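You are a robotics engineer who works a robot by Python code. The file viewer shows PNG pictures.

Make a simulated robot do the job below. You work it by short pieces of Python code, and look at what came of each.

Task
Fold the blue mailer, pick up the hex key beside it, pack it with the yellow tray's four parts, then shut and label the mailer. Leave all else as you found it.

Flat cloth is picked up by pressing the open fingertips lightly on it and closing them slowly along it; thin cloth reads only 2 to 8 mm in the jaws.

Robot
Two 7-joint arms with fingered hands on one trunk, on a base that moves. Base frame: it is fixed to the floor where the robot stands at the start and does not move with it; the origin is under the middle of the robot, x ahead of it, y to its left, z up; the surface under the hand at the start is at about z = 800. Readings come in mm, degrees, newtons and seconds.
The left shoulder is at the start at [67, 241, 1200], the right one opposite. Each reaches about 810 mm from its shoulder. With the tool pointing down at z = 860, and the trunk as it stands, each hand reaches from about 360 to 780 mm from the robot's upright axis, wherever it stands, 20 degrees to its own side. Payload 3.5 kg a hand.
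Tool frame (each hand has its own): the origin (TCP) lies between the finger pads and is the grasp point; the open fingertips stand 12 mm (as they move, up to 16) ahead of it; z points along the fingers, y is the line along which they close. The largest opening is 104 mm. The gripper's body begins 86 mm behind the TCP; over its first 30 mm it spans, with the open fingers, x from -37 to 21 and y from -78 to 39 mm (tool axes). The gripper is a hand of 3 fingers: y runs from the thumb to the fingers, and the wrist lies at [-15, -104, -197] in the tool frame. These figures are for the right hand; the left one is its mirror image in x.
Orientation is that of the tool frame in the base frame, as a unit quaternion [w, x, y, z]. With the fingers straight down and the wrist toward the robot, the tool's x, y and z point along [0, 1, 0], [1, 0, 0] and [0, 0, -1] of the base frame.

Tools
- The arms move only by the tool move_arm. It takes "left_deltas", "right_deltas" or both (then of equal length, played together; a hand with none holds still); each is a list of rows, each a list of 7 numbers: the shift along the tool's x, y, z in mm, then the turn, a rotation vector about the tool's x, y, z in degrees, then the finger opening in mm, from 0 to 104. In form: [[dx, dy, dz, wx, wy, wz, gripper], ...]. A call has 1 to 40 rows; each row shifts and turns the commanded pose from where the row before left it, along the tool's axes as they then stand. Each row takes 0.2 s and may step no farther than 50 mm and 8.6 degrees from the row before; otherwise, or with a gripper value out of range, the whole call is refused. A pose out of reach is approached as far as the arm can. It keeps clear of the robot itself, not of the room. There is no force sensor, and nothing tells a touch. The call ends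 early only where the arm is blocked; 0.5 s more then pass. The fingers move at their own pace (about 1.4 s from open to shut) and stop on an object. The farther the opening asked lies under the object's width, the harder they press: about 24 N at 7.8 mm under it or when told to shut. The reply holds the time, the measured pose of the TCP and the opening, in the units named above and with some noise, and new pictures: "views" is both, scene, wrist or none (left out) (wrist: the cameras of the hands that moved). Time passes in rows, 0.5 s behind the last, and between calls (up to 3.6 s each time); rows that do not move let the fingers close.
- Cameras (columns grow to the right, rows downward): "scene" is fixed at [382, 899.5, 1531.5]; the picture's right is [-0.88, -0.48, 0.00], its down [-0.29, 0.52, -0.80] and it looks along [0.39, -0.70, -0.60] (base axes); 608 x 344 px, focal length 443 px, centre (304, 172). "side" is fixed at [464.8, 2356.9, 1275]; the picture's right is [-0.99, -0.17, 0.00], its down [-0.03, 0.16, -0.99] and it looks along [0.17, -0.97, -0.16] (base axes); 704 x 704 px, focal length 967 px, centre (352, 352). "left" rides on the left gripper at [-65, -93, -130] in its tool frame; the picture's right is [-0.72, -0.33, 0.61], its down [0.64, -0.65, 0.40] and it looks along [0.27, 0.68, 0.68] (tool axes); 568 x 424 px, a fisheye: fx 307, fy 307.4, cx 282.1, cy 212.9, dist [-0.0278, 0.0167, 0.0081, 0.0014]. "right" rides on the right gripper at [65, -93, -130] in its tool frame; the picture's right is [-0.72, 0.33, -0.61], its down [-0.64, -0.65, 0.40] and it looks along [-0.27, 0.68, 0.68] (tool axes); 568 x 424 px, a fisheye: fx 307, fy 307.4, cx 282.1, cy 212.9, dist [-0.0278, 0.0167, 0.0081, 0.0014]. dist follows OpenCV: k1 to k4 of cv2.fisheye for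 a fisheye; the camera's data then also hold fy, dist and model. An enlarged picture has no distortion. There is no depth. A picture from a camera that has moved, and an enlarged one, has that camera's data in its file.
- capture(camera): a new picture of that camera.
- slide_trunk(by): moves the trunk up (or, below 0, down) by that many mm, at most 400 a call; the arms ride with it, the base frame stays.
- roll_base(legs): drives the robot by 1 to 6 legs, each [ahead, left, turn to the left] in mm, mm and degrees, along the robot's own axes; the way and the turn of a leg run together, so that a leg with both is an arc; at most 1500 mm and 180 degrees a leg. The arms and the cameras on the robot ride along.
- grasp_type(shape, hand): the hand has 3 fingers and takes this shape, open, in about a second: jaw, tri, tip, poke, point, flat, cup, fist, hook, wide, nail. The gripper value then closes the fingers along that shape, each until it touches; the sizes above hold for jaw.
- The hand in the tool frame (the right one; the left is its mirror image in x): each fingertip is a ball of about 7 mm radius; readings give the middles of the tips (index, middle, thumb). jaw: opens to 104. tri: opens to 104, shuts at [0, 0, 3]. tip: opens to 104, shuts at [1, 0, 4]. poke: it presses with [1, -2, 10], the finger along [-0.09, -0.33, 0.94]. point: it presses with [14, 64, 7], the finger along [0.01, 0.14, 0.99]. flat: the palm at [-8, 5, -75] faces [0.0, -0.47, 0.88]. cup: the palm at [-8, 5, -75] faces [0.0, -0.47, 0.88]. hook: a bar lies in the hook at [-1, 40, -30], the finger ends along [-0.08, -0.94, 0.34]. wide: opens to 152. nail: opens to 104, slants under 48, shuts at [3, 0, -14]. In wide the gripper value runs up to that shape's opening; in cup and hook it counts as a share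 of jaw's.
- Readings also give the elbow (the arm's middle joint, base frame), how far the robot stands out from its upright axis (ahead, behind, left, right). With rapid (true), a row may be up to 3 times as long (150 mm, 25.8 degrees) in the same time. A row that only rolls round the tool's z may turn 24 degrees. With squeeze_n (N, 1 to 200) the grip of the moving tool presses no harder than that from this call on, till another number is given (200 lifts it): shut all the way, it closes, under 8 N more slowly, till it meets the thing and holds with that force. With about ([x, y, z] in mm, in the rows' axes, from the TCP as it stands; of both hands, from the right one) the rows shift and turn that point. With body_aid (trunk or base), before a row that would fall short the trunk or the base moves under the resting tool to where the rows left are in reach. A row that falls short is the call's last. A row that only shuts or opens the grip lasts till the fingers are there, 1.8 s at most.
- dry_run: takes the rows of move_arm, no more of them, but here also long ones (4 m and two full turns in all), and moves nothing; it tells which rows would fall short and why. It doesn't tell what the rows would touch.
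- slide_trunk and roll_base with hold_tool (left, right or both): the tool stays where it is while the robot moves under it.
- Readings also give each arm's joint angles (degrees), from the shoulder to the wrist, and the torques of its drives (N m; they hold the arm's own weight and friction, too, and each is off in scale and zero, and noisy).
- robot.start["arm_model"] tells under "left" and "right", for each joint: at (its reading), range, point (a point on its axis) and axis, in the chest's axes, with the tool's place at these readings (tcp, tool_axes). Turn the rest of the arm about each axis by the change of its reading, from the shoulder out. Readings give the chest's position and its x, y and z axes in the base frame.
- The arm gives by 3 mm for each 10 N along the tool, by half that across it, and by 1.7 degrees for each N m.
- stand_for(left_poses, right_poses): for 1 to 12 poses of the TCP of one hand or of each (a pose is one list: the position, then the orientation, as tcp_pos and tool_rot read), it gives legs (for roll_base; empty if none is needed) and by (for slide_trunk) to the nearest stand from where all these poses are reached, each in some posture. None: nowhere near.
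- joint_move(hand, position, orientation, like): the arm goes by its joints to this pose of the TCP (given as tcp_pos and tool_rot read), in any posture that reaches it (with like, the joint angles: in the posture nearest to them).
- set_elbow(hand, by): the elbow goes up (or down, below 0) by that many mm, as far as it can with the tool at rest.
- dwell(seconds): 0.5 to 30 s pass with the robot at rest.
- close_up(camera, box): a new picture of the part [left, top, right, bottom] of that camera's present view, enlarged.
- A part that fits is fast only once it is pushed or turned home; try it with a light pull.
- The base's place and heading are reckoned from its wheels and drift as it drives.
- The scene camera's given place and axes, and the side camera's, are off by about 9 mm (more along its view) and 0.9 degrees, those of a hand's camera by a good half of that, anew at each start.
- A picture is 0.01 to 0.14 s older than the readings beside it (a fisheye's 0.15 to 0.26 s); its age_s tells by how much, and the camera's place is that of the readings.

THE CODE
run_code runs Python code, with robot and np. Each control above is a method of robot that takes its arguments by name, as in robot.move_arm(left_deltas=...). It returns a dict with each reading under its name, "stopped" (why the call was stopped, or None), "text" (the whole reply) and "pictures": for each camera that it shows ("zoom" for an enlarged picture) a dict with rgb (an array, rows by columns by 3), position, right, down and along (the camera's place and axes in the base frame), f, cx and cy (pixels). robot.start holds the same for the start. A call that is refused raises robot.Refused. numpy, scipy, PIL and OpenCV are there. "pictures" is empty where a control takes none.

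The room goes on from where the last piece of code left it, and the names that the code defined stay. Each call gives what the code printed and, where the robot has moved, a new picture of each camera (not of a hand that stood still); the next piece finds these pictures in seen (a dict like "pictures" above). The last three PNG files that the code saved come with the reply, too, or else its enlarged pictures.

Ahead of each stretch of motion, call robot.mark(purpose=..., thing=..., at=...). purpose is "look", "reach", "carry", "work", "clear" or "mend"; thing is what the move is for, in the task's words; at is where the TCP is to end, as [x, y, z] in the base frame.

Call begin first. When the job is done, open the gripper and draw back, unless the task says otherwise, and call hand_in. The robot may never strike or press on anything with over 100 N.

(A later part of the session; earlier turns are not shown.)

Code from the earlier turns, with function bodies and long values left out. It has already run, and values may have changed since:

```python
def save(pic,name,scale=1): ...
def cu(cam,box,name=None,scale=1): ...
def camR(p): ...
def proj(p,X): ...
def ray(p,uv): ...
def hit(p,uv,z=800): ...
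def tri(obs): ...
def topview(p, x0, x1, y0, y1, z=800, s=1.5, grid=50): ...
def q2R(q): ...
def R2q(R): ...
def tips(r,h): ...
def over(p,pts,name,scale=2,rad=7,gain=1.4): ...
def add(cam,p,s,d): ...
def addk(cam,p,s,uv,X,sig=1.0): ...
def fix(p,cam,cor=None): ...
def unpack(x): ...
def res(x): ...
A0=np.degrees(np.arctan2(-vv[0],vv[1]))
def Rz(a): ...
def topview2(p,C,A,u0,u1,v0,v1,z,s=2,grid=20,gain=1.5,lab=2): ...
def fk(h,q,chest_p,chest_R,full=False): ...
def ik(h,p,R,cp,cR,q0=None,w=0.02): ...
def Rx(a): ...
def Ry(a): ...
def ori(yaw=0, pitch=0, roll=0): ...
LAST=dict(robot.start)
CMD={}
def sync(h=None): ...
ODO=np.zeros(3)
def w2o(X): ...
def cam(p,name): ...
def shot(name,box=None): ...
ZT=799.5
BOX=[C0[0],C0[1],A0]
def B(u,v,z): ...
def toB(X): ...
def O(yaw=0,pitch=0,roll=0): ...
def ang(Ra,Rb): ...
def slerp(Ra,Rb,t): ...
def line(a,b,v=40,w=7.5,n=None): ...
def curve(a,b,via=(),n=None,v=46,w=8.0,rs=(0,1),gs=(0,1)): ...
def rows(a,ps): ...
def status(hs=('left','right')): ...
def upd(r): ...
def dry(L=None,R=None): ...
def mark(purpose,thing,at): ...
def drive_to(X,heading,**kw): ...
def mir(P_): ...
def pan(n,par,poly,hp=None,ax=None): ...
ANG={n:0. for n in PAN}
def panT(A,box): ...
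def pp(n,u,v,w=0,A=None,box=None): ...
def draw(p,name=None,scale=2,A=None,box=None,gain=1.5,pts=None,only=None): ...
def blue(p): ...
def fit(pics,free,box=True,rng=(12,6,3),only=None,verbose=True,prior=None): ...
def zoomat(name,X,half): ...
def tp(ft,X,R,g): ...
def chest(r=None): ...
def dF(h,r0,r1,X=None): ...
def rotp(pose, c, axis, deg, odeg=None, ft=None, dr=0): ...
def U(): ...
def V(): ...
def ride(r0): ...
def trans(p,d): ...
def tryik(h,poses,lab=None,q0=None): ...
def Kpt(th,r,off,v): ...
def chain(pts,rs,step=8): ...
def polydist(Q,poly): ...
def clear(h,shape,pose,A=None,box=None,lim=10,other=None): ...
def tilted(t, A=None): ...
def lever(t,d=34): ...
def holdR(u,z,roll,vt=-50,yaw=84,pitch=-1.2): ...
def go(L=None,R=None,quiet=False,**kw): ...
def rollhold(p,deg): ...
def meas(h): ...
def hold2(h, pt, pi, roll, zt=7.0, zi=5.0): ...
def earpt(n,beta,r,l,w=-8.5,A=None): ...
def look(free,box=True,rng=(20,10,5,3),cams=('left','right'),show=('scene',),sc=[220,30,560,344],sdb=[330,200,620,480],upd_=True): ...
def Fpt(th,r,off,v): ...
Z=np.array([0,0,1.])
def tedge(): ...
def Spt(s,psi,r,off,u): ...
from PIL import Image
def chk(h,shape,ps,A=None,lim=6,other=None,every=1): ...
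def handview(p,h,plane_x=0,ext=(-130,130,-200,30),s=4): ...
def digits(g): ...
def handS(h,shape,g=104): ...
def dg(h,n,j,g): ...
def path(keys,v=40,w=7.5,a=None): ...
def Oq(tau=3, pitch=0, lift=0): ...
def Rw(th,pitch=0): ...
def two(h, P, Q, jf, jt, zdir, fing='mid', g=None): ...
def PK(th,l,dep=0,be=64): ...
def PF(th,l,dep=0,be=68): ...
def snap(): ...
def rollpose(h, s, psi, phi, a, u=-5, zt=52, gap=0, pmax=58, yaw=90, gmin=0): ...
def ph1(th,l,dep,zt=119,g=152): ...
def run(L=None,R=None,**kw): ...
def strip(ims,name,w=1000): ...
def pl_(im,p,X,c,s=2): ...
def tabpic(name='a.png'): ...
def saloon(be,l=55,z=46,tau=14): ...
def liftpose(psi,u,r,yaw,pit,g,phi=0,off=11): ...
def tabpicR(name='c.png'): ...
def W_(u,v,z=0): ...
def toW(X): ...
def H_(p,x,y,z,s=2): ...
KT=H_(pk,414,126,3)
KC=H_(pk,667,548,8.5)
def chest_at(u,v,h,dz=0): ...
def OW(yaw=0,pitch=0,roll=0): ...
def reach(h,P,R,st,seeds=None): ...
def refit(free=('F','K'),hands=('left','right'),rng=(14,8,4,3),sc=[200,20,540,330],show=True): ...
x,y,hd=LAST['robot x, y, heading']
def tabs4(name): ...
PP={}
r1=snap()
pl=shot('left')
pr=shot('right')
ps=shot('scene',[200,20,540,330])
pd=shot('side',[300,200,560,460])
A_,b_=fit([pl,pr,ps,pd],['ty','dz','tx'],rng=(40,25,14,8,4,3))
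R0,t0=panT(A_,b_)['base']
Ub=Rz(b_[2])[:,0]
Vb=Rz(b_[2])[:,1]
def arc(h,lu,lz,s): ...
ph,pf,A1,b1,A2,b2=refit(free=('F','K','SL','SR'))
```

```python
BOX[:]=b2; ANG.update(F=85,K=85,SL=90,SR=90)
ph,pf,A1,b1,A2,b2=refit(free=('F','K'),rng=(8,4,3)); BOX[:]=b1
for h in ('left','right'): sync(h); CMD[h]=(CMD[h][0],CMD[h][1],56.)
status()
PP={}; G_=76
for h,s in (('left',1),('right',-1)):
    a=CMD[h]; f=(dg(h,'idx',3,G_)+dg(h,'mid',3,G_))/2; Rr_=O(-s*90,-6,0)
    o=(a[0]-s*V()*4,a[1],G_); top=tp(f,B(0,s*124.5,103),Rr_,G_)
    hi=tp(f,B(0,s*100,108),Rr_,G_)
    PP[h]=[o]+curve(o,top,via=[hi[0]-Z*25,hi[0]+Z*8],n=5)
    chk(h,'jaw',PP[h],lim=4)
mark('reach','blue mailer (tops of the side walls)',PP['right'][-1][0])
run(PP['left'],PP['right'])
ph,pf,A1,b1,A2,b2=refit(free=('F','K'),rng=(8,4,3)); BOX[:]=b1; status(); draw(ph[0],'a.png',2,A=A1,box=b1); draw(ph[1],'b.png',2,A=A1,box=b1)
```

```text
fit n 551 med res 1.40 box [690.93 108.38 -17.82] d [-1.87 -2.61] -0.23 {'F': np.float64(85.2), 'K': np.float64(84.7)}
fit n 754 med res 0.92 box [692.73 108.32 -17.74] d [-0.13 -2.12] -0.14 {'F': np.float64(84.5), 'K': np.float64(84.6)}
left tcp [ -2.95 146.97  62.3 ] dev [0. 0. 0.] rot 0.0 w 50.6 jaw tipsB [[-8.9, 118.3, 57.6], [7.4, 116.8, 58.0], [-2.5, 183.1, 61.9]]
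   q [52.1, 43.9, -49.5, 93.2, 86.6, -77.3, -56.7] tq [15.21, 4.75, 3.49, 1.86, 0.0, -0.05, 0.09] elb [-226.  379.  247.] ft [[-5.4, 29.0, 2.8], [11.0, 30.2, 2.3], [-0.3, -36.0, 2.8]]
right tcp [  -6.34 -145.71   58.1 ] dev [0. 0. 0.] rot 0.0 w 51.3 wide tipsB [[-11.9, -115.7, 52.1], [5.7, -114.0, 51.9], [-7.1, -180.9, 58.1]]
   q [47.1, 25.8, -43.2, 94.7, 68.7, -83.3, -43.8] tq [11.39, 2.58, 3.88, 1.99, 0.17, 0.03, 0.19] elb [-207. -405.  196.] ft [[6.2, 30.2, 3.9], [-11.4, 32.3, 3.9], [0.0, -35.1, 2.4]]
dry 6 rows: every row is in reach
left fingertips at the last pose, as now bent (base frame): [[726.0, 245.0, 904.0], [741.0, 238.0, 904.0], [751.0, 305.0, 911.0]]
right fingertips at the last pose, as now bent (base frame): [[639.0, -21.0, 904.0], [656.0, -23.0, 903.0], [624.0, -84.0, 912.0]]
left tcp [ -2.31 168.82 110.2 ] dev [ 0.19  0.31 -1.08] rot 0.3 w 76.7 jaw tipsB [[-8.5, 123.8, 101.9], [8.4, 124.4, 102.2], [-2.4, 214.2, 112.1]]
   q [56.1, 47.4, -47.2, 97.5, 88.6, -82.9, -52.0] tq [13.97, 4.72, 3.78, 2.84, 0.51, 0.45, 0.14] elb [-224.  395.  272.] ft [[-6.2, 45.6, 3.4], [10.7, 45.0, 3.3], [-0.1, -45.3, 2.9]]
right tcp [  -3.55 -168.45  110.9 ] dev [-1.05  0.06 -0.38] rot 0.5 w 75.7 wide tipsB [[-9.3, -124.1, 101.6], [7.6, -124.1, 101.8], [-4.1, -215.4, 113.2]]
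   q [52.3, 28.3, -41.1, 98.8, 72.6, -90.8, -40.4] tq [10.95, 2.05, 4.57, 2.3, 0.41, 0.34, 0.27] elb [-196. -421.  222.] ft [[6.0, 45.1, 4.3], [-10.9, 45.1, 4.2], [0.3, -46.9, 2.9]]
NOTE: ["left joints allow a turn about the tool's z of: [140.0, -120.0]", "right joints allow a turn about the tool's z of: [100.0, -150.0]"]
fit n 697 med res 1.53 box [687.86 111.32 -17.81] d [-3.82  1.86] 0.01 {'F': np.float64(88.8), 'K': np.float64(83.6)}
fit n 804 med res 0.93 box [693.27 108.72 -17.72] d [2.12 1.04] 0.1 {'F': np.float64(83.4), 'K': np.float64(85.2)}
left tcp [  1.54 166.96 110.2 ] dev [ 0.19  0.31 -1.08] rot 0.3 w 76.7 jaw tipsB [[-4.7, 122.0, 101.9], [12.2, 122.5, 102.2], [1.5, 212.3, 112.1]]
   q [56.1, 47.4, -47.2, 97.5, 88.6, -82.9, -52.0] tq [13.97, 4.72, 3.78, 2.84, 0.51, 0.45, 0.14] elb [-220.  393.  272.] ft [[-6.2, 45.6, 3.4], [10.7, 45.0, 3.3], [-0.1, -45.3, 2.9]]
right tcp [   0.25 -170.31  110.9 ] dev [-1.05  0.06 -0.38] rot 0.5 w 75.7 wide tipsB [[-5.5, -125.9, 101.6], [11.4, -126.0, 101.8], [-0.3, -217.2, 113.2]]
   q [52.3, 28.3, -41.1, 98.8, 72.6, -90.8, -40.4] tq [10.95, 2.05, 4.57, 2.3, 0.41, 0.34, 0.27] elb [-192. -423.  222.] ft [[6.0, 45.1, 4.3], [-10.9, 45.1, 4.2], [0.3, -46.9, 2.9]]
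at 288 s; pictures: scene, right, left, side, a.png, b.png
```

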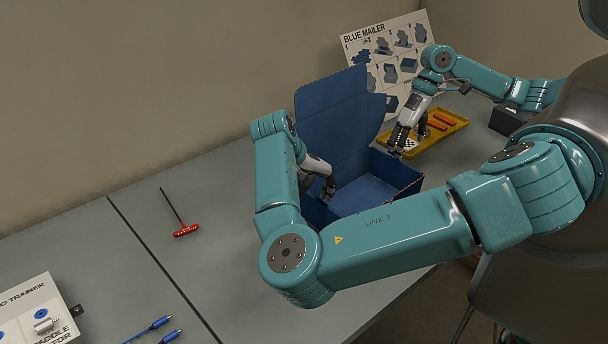

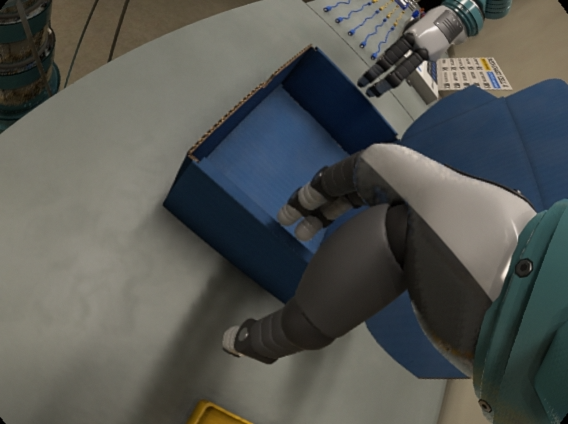

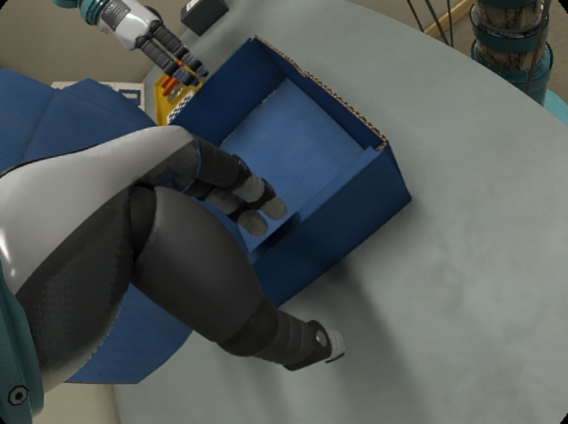

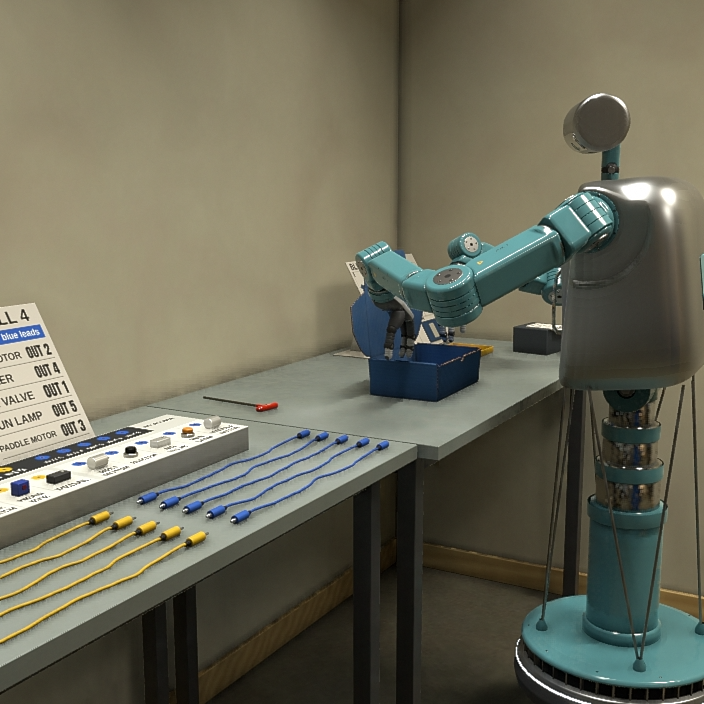

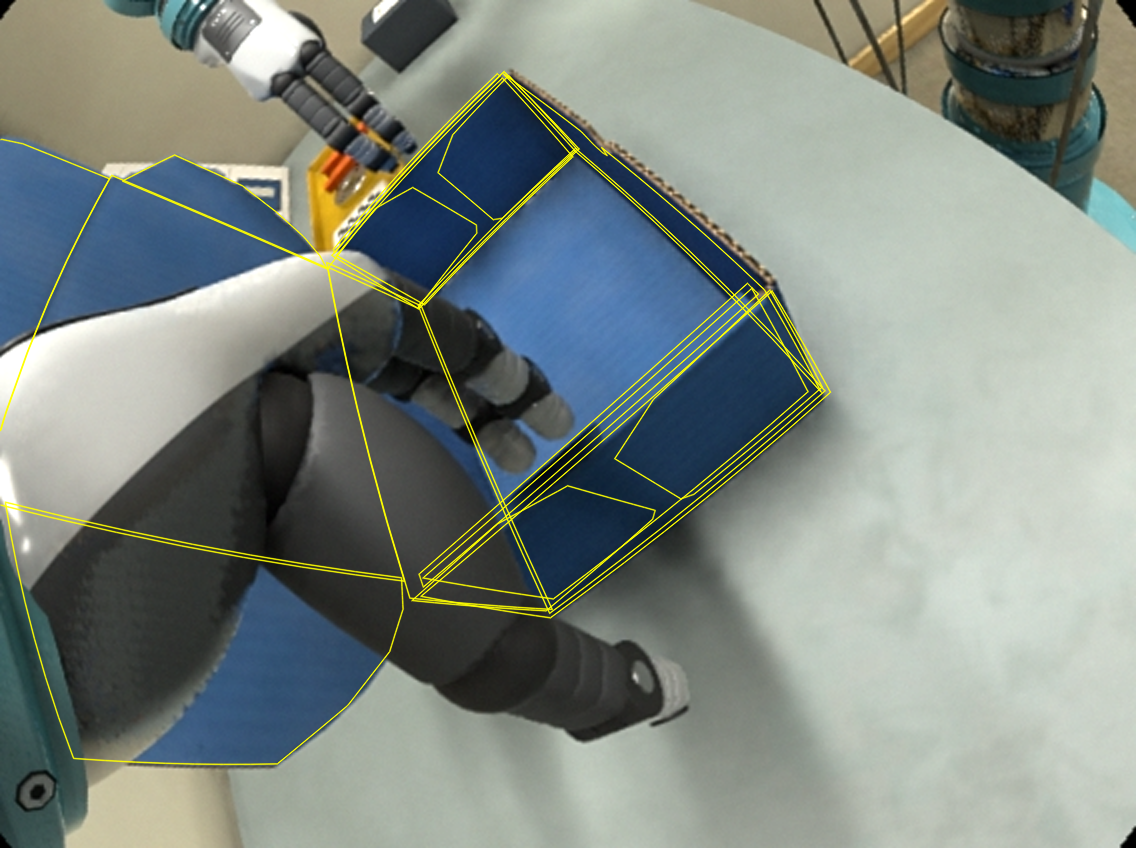

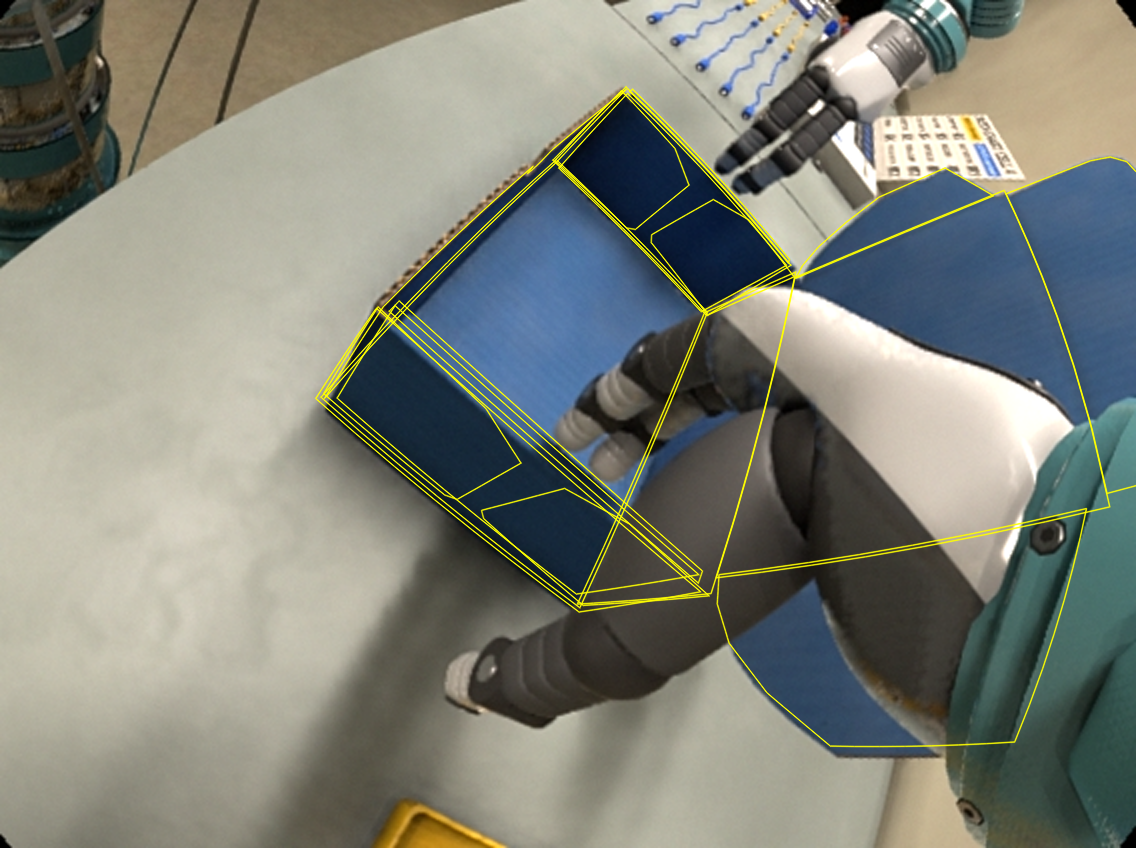

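```python
BOX[:]=b2
def tv(p,u0,u1,v0,v1,z,s=5,grid=10,gain=1.6): return topview2(p,BOX[:2],BOX[2],u0,u1,v0,v1,ZT+z,s=s,grid=grid,gain=gain,lab=1)
pl=zoomat('left',B(-40,127,86),85); pr=zoomat('right',B(-40,-127,86),85)
Image.fromarray(np.hstack([tv(pl,-100,30,95,160,86.5,s=7),tv(pr,-100,30,-160,-95,86.5,s=7)])).save('a.png'); status()
```

```text
left tcp [ -4.13 167.78 110.2 ] dev [ 0.19  0.3  -1.08] rot 0.3 w 76.7 jaw tipsB [[-10.4, 122.8, 101.9], [6.5, 123.4, 102.2], [-4.1, 213.1, 112.1]]
   q [56.1, 47.4, -47.2, 97.5, 88.6, -82.9, -52.0] tq [13.97, 4.72, 3.78, 2.84, 0.51, 0.45, 0.14] elb [-226.  394.  272.] ft [[-6.2, 45.6, 3.4], [10.7, 45.0, 3.3], [-0.1, -45.3, 2.9]]
right tcp [  -5.97 -169.48  110.9 ] dev [-1.05  0.06 -0.38] rot 0.5 w 75.7 wide tipsB [[-11.7, -125.1, 101.6], [5.2, -125.2, 101.8], [-6.6, -216.4, 113.2]]
   q [52.3, 28.3, -41.1, 98.8, 72.6, -90.8, -40.4] tq [10.95, 2.05, 4.57, 2.3, 0.41, 0.34, 0.27] elb [-198. -422.  222.] ft [[6.0, 45.1, 4.3], [-10.9, 45.1, 4.2], [0.3, -46.9, 2.9]]
at 288 s; pictures: a.png
```

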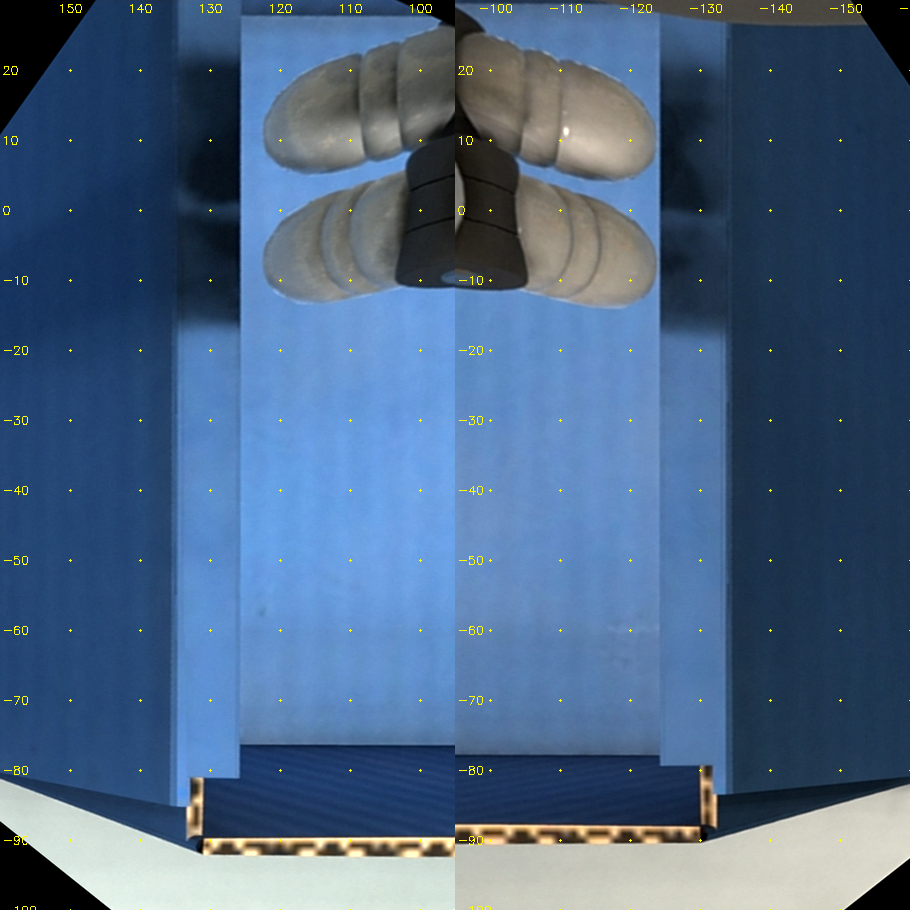

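```python
r1=snap(); a=CMD['left']; b=CMD['right']; topL,topR=a,b
la=(a[0]+V()*2.5-Z*6,a[1],a[2]); L=line(a,la,n=1)+line(la,(la[0]-Z*11,a[1],a[2]),n=4); R_=line(b,(b[0]-Z*6,b[1],b[2]),n=1); R_+=line(R_[-1],(b[0]-Z*17,b[1],b[2]),n=4)
mark('work','blue mailer (press the tabs home)',R_[-1][0])
r=run(L+[L[-1]],R_+[R_[-1]]); print(dF('left',r1,LAST).round(1),dF('right',r1,LAST).round(1)); tabs4('a.png')
print([l for l in r['text'].split('\n') if not l.startswith(('left_','right_'))][:4])
```

```text
dry 6 rows: every row is in reach
left fingertips at the last pose, as now bent (base frame): [[722.0, 232.0, 884.0], [738.0, 227.0, 884.0], [755.0, 317.0, 895.0]]
right fingertips at the last pose, as now bent (base frame): [[643.0, -6.0, 885.0], [659.0, -12.0, 885.0], [621.0, -95.0, 896.0]]
left tcp [ -2.83 168.3  102.3 ] dev [ 1.49 -1.67  8.02] rot 1.5 w 74.1 jaw tipsB [[-9.1, 123.2, 95.0], [7.8, 125.5, 95.8], [-2.8, 213.7, 103.2]]
   q [54.4, 47.5, -46.7, 96.5, 88.9, -81.0, -54.3] tq [6.24, 5.48, 0.65, 0.06, -1.17, -0.93, 0.03] elb [-228.  396.  267.] ft [[-6.2, 45.6, 3.4], [10.7, 43.2, 3.1], [-0.1, -45.3, 2.9]]
right tcp [  -5.57 -167.78  102.1 ] dev [-0.65  1.77  7.82] rot 1.5 w 75.2 wide tipsB [[-11.1, -123.2, 93.9], [5.7, -124.6, 95.7], [-6.2, -214.7, 103.2]]
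   q [50.8, 28.5, -40.8, 98.2, 72.5, -88.7, -42.3] tq [4.68, 4.24, 0.33, -0.73, -0.69, -0.88, 0.15] elb [-200. -422.  216.] ft [[6.0, 45.1, 4.3], [-10.8, 43.7, 2.9], [0.3, -46.9, 2.9]]
NOTE: ["left joints allow a turn about the tool's z of: [140.0, -120.0]", "right joints allow a turn about the tool's z of: [110.0, -150.0]"]
[ -0.9   2.9 -15.9] [ -0.7  -1.5 -15.3]
['t: 289.7', "left joints allow a turn about the tool's z of: [140.0, -120.0]", "right joints allow a turn about the tool's z of: [110.0, -150.0]", 'trunk travel left (down, up): [-298.0, 456.0]']
at 290 s; pictures: scene, right, left, side, a.png
```

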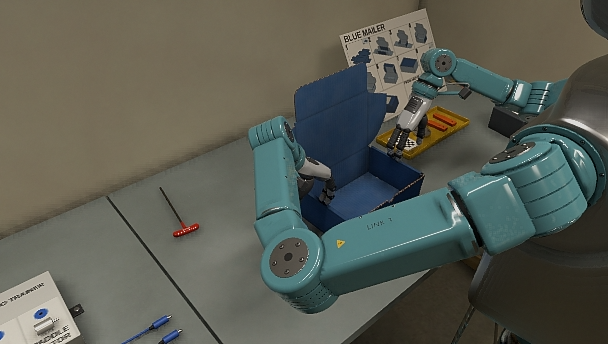

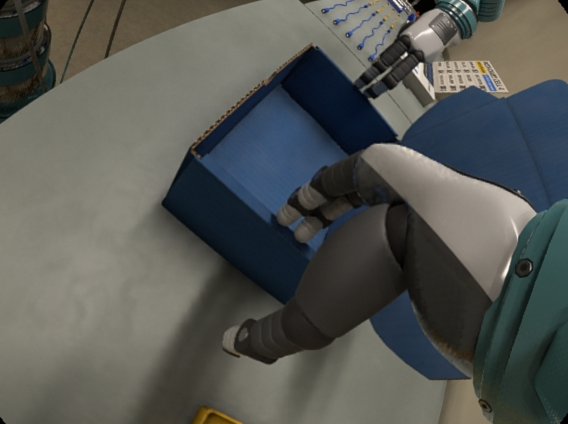

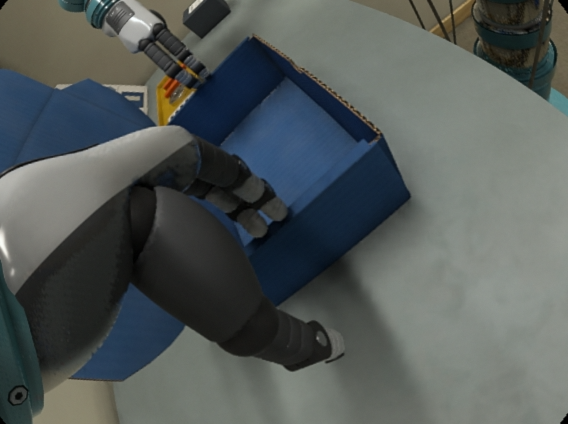

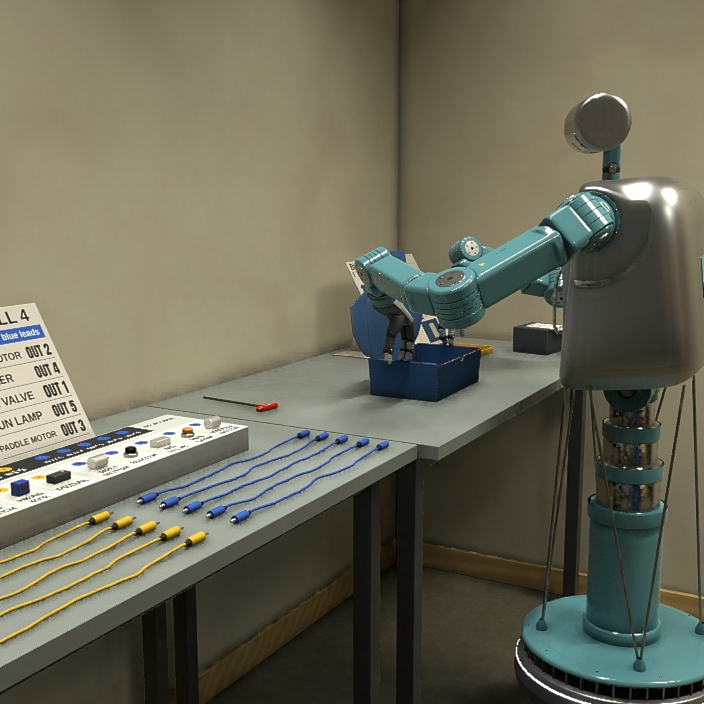

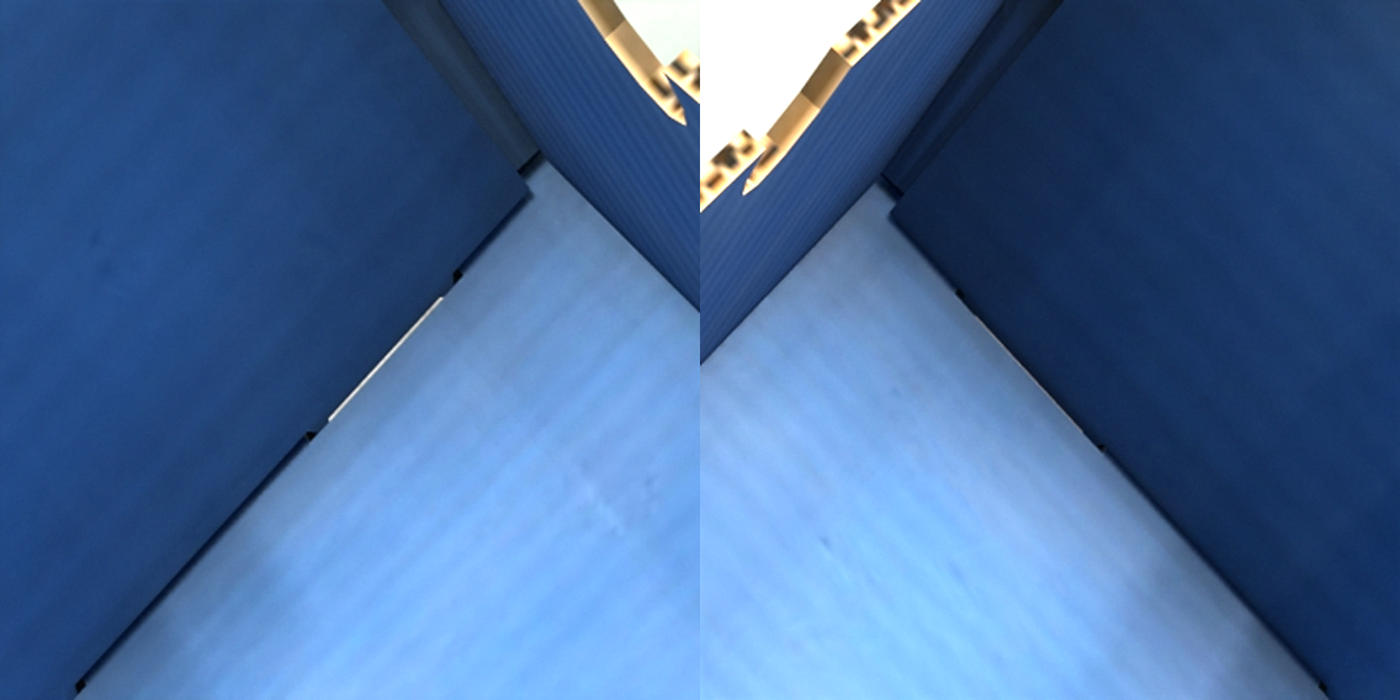

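```python
a=CMD['left']; b=CMD['right']
L=line(a,(a[0]-Z*6+V()*1.5,a[1],a[2]),n=3); R_=line(b,(b[0]-Z*7-V()*2,b[1],b[2]),n=3)
r=run(L+[L[-1]],R_+[R_[-1]]); print(dF('left',r1,LAST).round(1),dF('right',r1,LAST).round(1)); tabs4('a.png')
print([l for l in r['text'].split('\n') if not l.startswith(('left_','right_'))][:4])
```

```text
dry 4 rows: every row is in reach
left fingertips at the last pose, as now bent (base frame): [[722.0, 234.0, 878.0], [739.0, 230.0, 880.0], [755.0, 318.0, 889.0]]
right fingertips at the last pose, as now bent (base frame): [[643.0, -8.0, 878.0], [659.0, -14.0, 879.0], [620.0, -97.0, 889.0]]
left tcp [ -3.73 169.17  99.8 ] dev [ 0.59 -2.31 11.52] rot 2.5 w 74.6 jaw tipsB [[-9.6, 123.4, 94.0], [7.6, 124.9, 92.9], [-3.7, 214.6, 100.0]]
   q [53.8, 47.8, -46.3, 96.3, 89.4, -80.3, -55.2] tq [1.94, 5.47, -1.05, -1.71, -2.03, -1.58, -0.08] elb [-233.  398.  269.] ft [[-5.9, 46.1, 2.5], [11.3, 44.6, 4.1], [-0.1, -45.3, 2.9]]
right tcp [  -8.16 -167.87  101.3 ] dev [-3.24  3.67 14.02] rot 2.5 w 75.9 wide tipsB [[-15.2, -122.6, 94.0], [3.5, -123.1, 94.4], [-8.8, -214.9, 101.6]]
   q [50.1, 28.9, -40.3, 98.3, 72.9, -87.6, -43.2] tq [0.09, 5.72, -2.58, -2.6, -1.7, -1.73, 0.11] elb [-204. -424.  216.] ft [[7.5, 45.6, 4.1], [-11.2, 45.2, 4.1], [0.3, -46.9, 2.9]]
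NOTE: ["left joints allow a turn about the tool's z of: [140.0, -120.0]", "right joints allow a turn about the tool's z of: [110.0, -140.0]"]
[ -1.1   3.7 -24.9] [ -0.5  -2.4 -26.5]
['t: 290.6', "left joints allow a turn about the tool's z of: [140.0, -120.0]", "right joints allow a turn about the tool's z of: [110.0, -140.0]", 'trunk travel left (down, up): [-298.0, 456.0]']
at 291 s; pictures: scene, side, a.png
```

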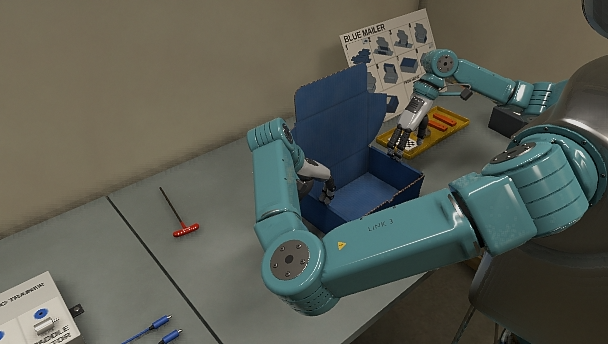

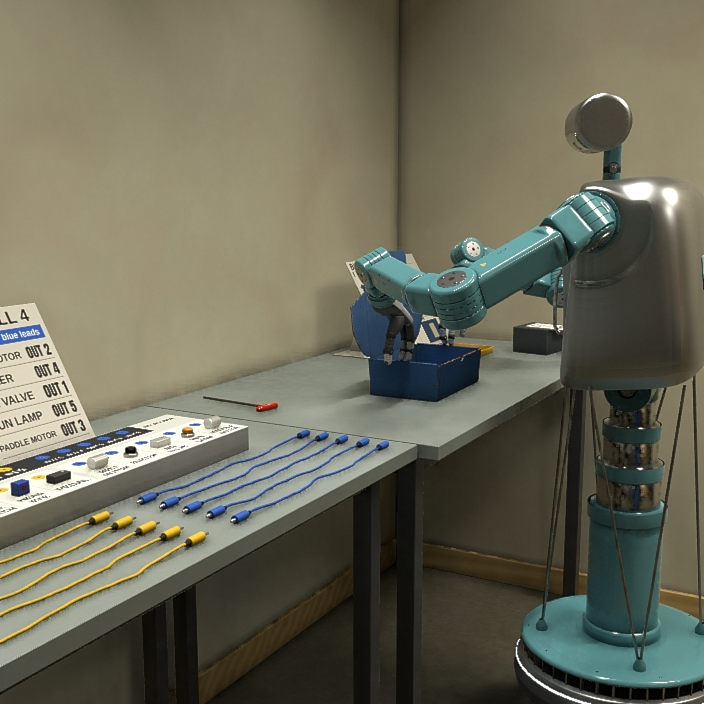

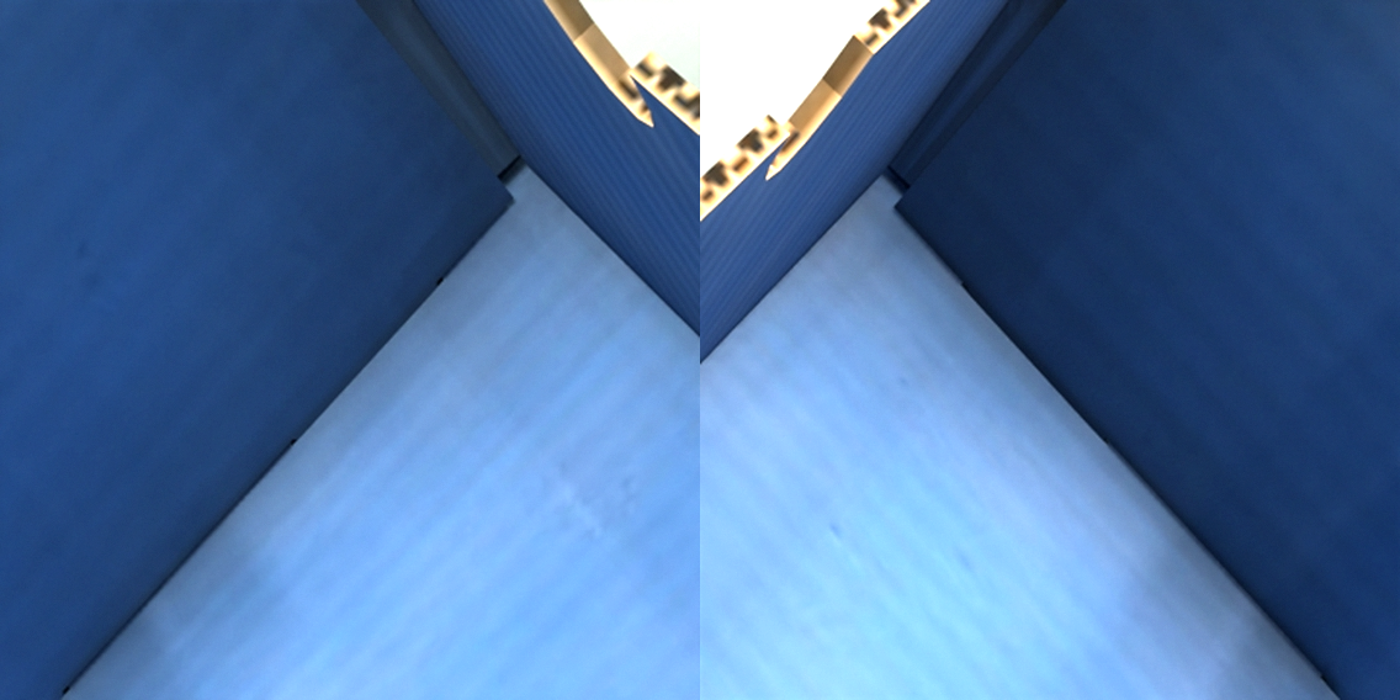

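```python
KCw=toW(KC); KTw=toW(KT); kd=(KTw-KCw)[:2]; kyaw=np.degrees(np.arctan2(kd[1],kd[0])); print('key yaw',kyaw,'box',toW(B(0,0,0)).round(1),BOX[2]-A0)
kn=np.array([-np.sin(np.radians(kyaw)),np.cos(np.radians(kyaw))])
gk=KCw[:2]-kn*18
GK=(W_(gk[0],gk[1],12),OW(kyaw,6,0),45.); HK=(GK[0]+Z*60-Rz(A0)[:,0]*22,GK[1],45.)
a=CMD['left']; b=CMD['right']
L=[(a[0]+Z*24,a[1],a[2])]; L+=curve(L[0],HK,via=[a[0]+Z*90+V()*30,HK[0]+Z*70-Rz(A0)[:,0]*60],gs=(0.2,0.9),rs=(0,0.9),n=13)
HT=(W_(85,-430,115),OW(0,0,0),96.)
R_=[(b[0]+Z*26,b[1],b[2])]; R_+=curve(R_[0],HT,via=[b[0]+Z*90-V()*30,HT[0]+Z*50-Rz(A0)[:,0]*30],gs=(0.2,0.9),rs=(0,0.9),n=13)
chk('left','jaw',L[1:],lim=15); chk('right','wide',R_[1:],lim=15)
dry(L+line(HK,GK),R_)
```

```text
key yaw -10.175844315428693 box [ -3.4 -81.7   0. ] -0.25472069371946304
dry 16 rows: every row is in reach
left fingertips at the last pose, as now bent (base frame): [[1033.0, 355.0, 813.0], [1040.0, 370.0, 813.0], [954.0, 403.0, 804.0]]
right fingertips at the last pose, as now bent (base frame): [[715.0, -256.0, 912.0], [710.0, -273.0, 912.0], [626.0, -235.0, 913.0]]
at 291 s; pictures: scene, side
```

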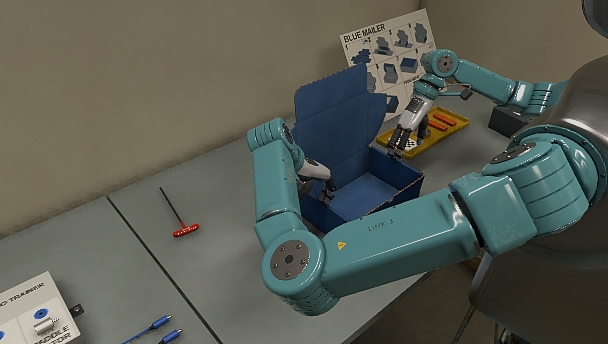

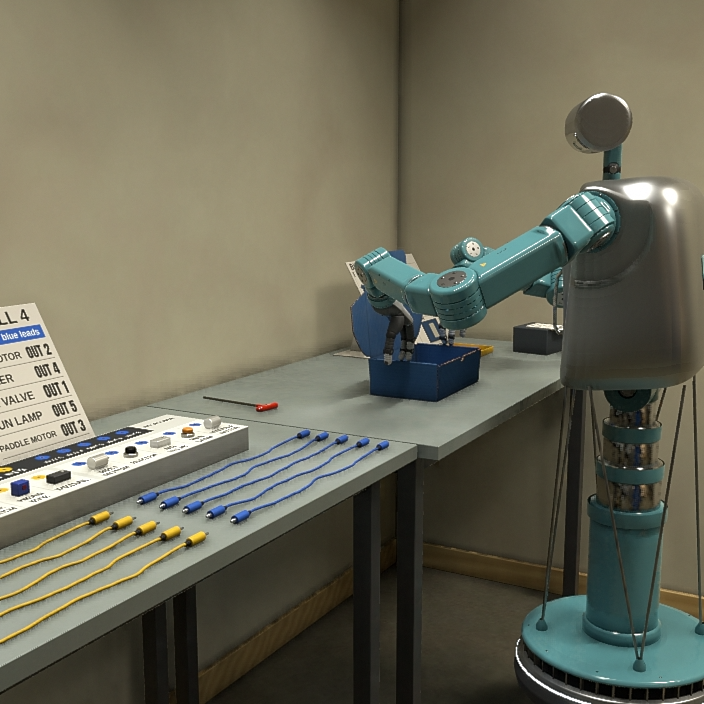

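```python
import inspect
print(len(L), len(R_))
print(np.round(np.array(L),1) if not isinstance(L[0],tuple) else [ (np.round(toW(x[0]),0),x[2]) for x in L])
print(np.round(np.array(R_),1) if not isinstance(R_[0],tuple) else [ (np.round(toW(x[0]),0),x[2]) for x in R_])
```

```text
14 14
[(array([ -7.,  90., 112.]), np.float64(76.0)), (array([ -6.,  95., 121.]), np.float64(76.0)), (array([ -3., 104., 131.]), np.float64(76.0)), (array([  5., 117., 139.]), np.float64(74.63736263736264)), (array([ 17., 135., 145.]), np.float64(71.23076923076923)), (array([ 33., 156., 147.]), np.float64(67.82417582417582)), (array([ 53., 178., 145.]), np.float64(64.41758241758242)), (array([ 75., 201., 140.]), np.float64(61.01098901098901)), (array([ 98., 223., 131.]), np.float64(57.604395604395606)), (array([121., 240., 120.]), np.float64(54.1978021978022)), (array([141., 254., 107.]), np.float64(50.79120879120879)), (array([158., 262.,  94.]), np.float64(47.38461538461539)), (array([171., 267.,  82.]), np.float64(45.0)), (array([180., 268.,  72.]), np.float64(45.0))]
[(array([  -9., -253.,  113.]), np.float64(76.0)), (array([  -9., -259.,  122.]), np.float64(76.0)), (array([  -7., -268.,  132.]), np.float64(76.0)), (array([  -3., -281.,  142.]), np.float64(76.87912087912088)), (array([   3., -298.,  149.]), np.float64(79.07692307692308)), (array([  11., -319.,  155.]), np.float64(81.27472527472527)), (array([  21., -341.,  157.]), np.float64(83.47252747252747)), (array([  32., -364.,  156.]), np.float64(85.67032967032966)), (array([  44., -385.,  153.]), np.float64(87.86813186813187)), (array([  55., -403.,  147.]), np.float64(90.06593406593407)), (array([  65., -416.,  139.]), np.float64(92.26373626373626)), (array([  74., -425.,  130.]), np.float64(94.46153846153845)), (array([  80., -429.,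  122.]), np.float64(96.0)), (array([  85., -430.,  115.]), np.float64(96.0))]
at 291 s; pictures: none, as the robot has not moved
```

```python
mark('reach','hex key',HK[0])
r=run(L,R_)
sync(); status()
for h in ('left','right'):
    p=shot(h); Image.fromarray(np.clip(p['rgb']*1.3,0,255).astype(np.uint8)).resize((1136,848),Image.BICUBIC).save(f'/tmp/{h}.png')
p=shot('scene',[200,20,540,330]); Image.fromarray(p['rgb']).save('/tmp/sc.png')
```

```text
dry 14 rows: every row is in reach
left fingertips at the last pose, as now bent (base frame): [[1011.0, 361.0, 873.0], [1018.0, 377.0, 873.0], [933.0, 409.0, 864.0]]
right fingertips at the last pose, as now bent (base frame): [[715.0, -256.0, 912.0], [710.0, -273.0, 912.0], [626.0, -235.0, 913.0]]
left tcp [182.75 350.43  70.3 ] dev [ 0.25  0.35 -1.7 ] rot 0.2 w 45.1 jaw tipsB [[210.8, 339.6, 69.2], [214.0, 355.5, 70.2], [153.3, 355.6, 63.5]]
   q [55.5, 44.3, -39.3, 62.4, 61.1, -49.0, -7.0] tq [16.17, 6.72, 3.09, 3.65, 0.07, 1.04, 0.21] elb [-218.  385.  263.] ft [[-5.8, 29.2, 4.1], [10.4, 29.7, 3.1], [0.0, -30.4, 3.8]]
right tcp [  87.46 -349.17  115.8 ] dev [-2.23 -1.2   0.8 ] rot 0.2 w 95.8 wide tipsB [[142.5, -342.8, 112.4], [142.6, -360.4, 112.0], [31.4, -350.0, 112.7]]
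   q [40.1, 39.6, -24.7, 103.9, 33.6, -82.1, 27.7] tq [9.52, 5.56, 4.32, 2.46, -0.26, 0.6, 0.2] elb [-253. -476.  213.] ft [[6.2, 55.1, 3.2], [-11.4, 55.1, 3.7], [-0.7, -56.0, 3.2]]
NOTE: ["left joints allow a turn about the tool's z of: [30.0, -100.0]", "right joints allow a turn about the tool's z of: [60.0, -120.0]"]
left tcp [182.75 350.43  70.3 ] dev [0. 0. 0.] rot 0.0 w 45.1 jaw tipsB [[210.8, 339.6, 69.2], [214.0, 355.5, 70.2], [153.3, 355.6, 63.5]]
   q [55.5, 44.3, -39.3, 62.4, 61.1, -49.0, -7.0] tq [16.17, 6.72, 3.09, 3.65, 0.07, 1.04, 0.21] elb [-218.  385.  263.] ft [[-5.8, 29.2, 4.1], [10.4, 29.7, 3.1], [0.0, -30.4, 3.8]]
right tcp [  87.46 -349.17  115.8 ] dev [0. 0. 0.] rot 0.0 w 95.8 wide tipsB [[142.5, -342.8, 112.4], [142.6, -360.4, 112.0], [31.4, -350.0, 112.7]]
   q [40.1, 39.6, -24.7, 103.9, 33.6, -82.1, 27.7] tq [9.52, 5.56, 4.32, 2.46, -0.26, 0.6, 0.2] elb [-253. -476.  213.] ft [[6.2, 55.1, 3.2], [-11.4, 55.1, 3.7], [-0.7, -56.0, 3.2]]
at 294 s; pictures: scene, right, left, side, left.png, right.png, sc.png
```

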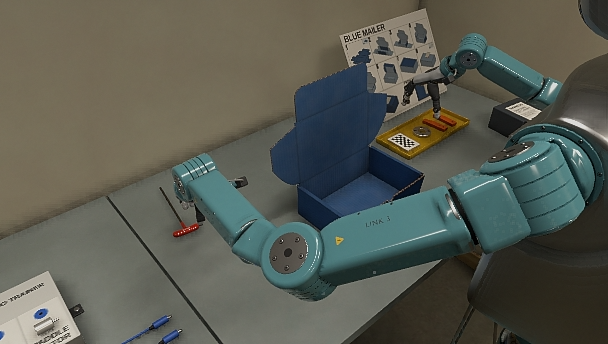

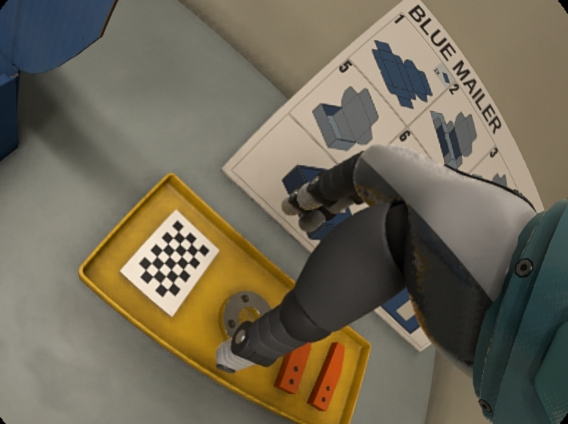

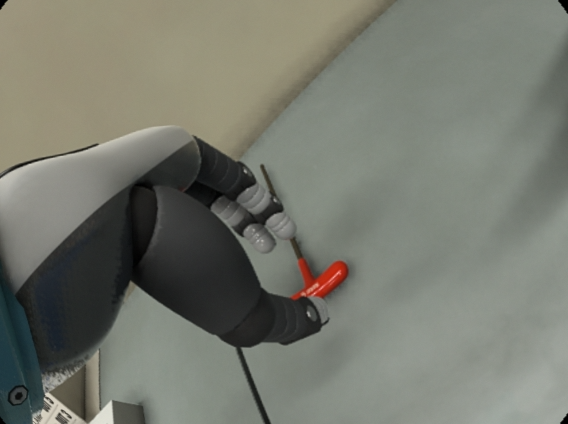

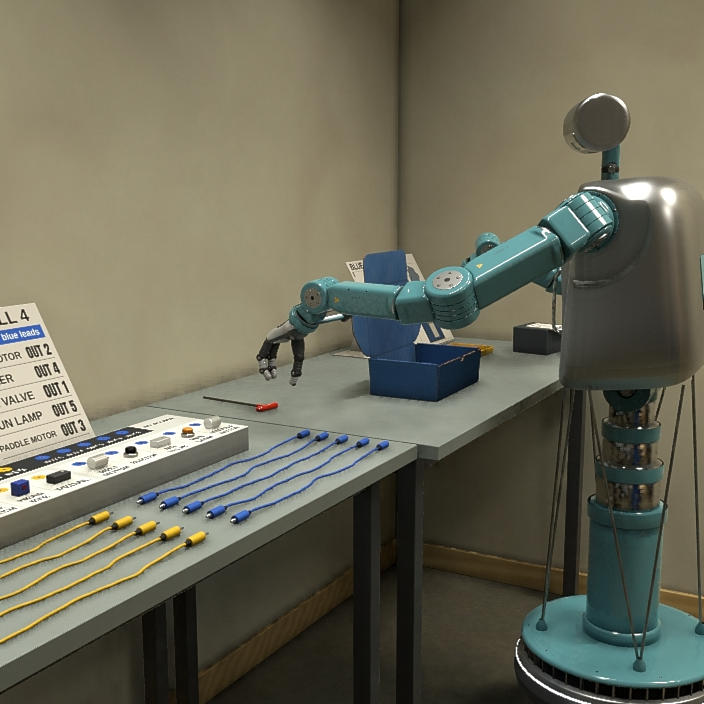

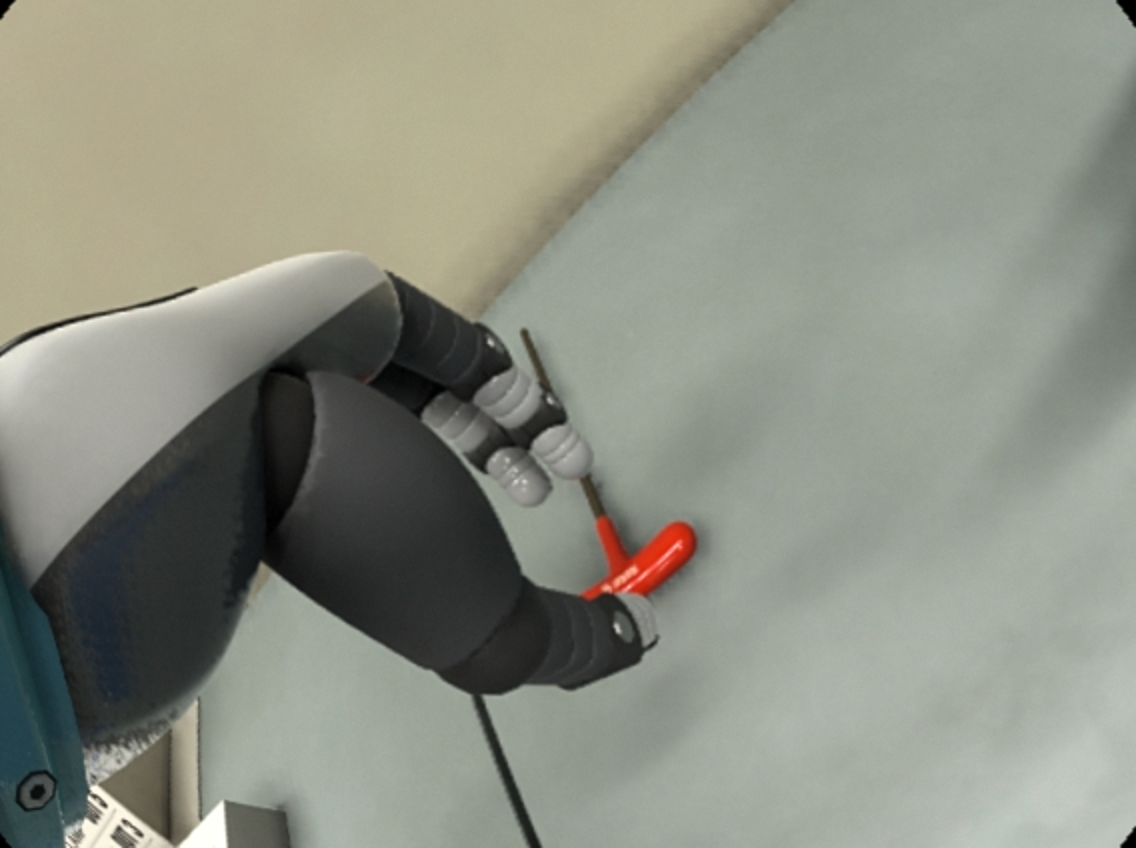

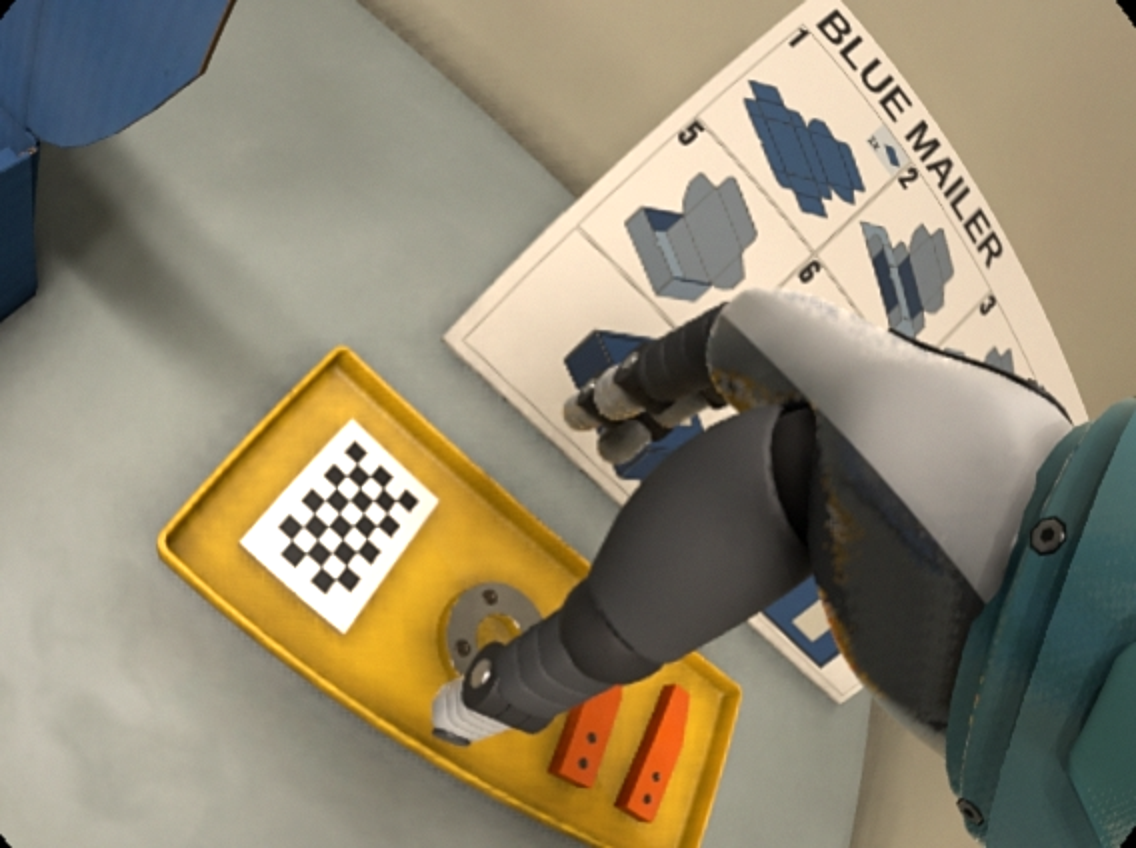

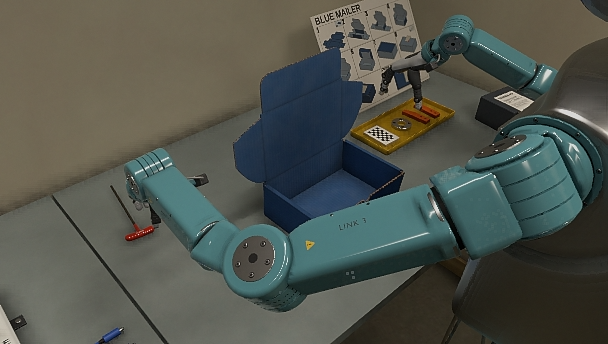

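```python
def tw(p,u0,u1,v0,v1,z,s=5,grid=10,gain=1.4):
    o=W_(0,0,0)
    return topview2(p,o[:2],A0+ODO[2],u0,u1,v0,v1,ZT+z,s=s,grid=grid,gain=gain,lab=1)
z=zoomat('scene',B(0,-100,30),52); Image.fromarray(np.clip(z['rgb']*2.0,0,255).astype(np.uint8)).resize((1216,688),Image.BICUBIC).save('/tmp/a.png')
pl=zoomat('left',W_(260,275,5),110)
im=tw(pl,170,420,220,340,6,s=4); print(type(im))
(im if hasattr(im,'save') else Image.fromarray(im)).save('/tmp/b.png')
pr=shot('right')
im=tw(pr,20,190,-680,-320,10,s=3.5)
(im if hasattr(im,'save') else Image.fromarray(im)).save('/tmp/c.png')
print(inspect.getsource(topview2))
```

```text
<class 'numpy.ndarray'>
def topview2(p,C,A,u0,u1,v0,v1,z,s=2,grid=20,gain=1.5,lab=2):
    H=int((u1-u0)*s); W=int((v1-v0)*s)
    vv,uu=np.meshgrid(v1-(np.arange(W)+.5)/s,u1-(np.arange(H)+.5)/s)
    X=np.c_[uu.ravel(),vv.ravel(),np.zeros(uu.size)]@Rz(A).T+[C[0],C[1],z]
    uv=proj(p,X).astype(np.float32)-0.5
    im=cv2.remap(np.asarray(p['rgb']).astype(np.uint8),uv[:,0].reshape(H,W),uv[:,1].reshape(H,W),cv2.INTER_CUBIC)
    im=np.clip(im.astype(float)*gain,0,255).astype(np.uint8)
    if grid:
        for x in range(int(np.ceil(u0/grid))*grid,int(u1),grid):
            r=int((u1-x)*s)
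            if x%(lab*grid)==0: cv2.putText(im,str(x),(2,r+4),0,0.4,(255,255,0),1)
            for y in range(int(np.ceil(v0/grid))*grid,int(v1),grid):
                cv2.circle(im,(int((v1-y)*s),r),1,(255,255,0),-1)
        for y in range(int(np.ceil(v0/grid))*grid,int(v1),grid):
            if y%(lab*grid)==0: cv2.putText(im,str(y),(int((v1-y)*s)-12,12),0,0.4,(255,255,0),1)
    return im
at 294 s; pictures: a.png, b.png, c.png
```

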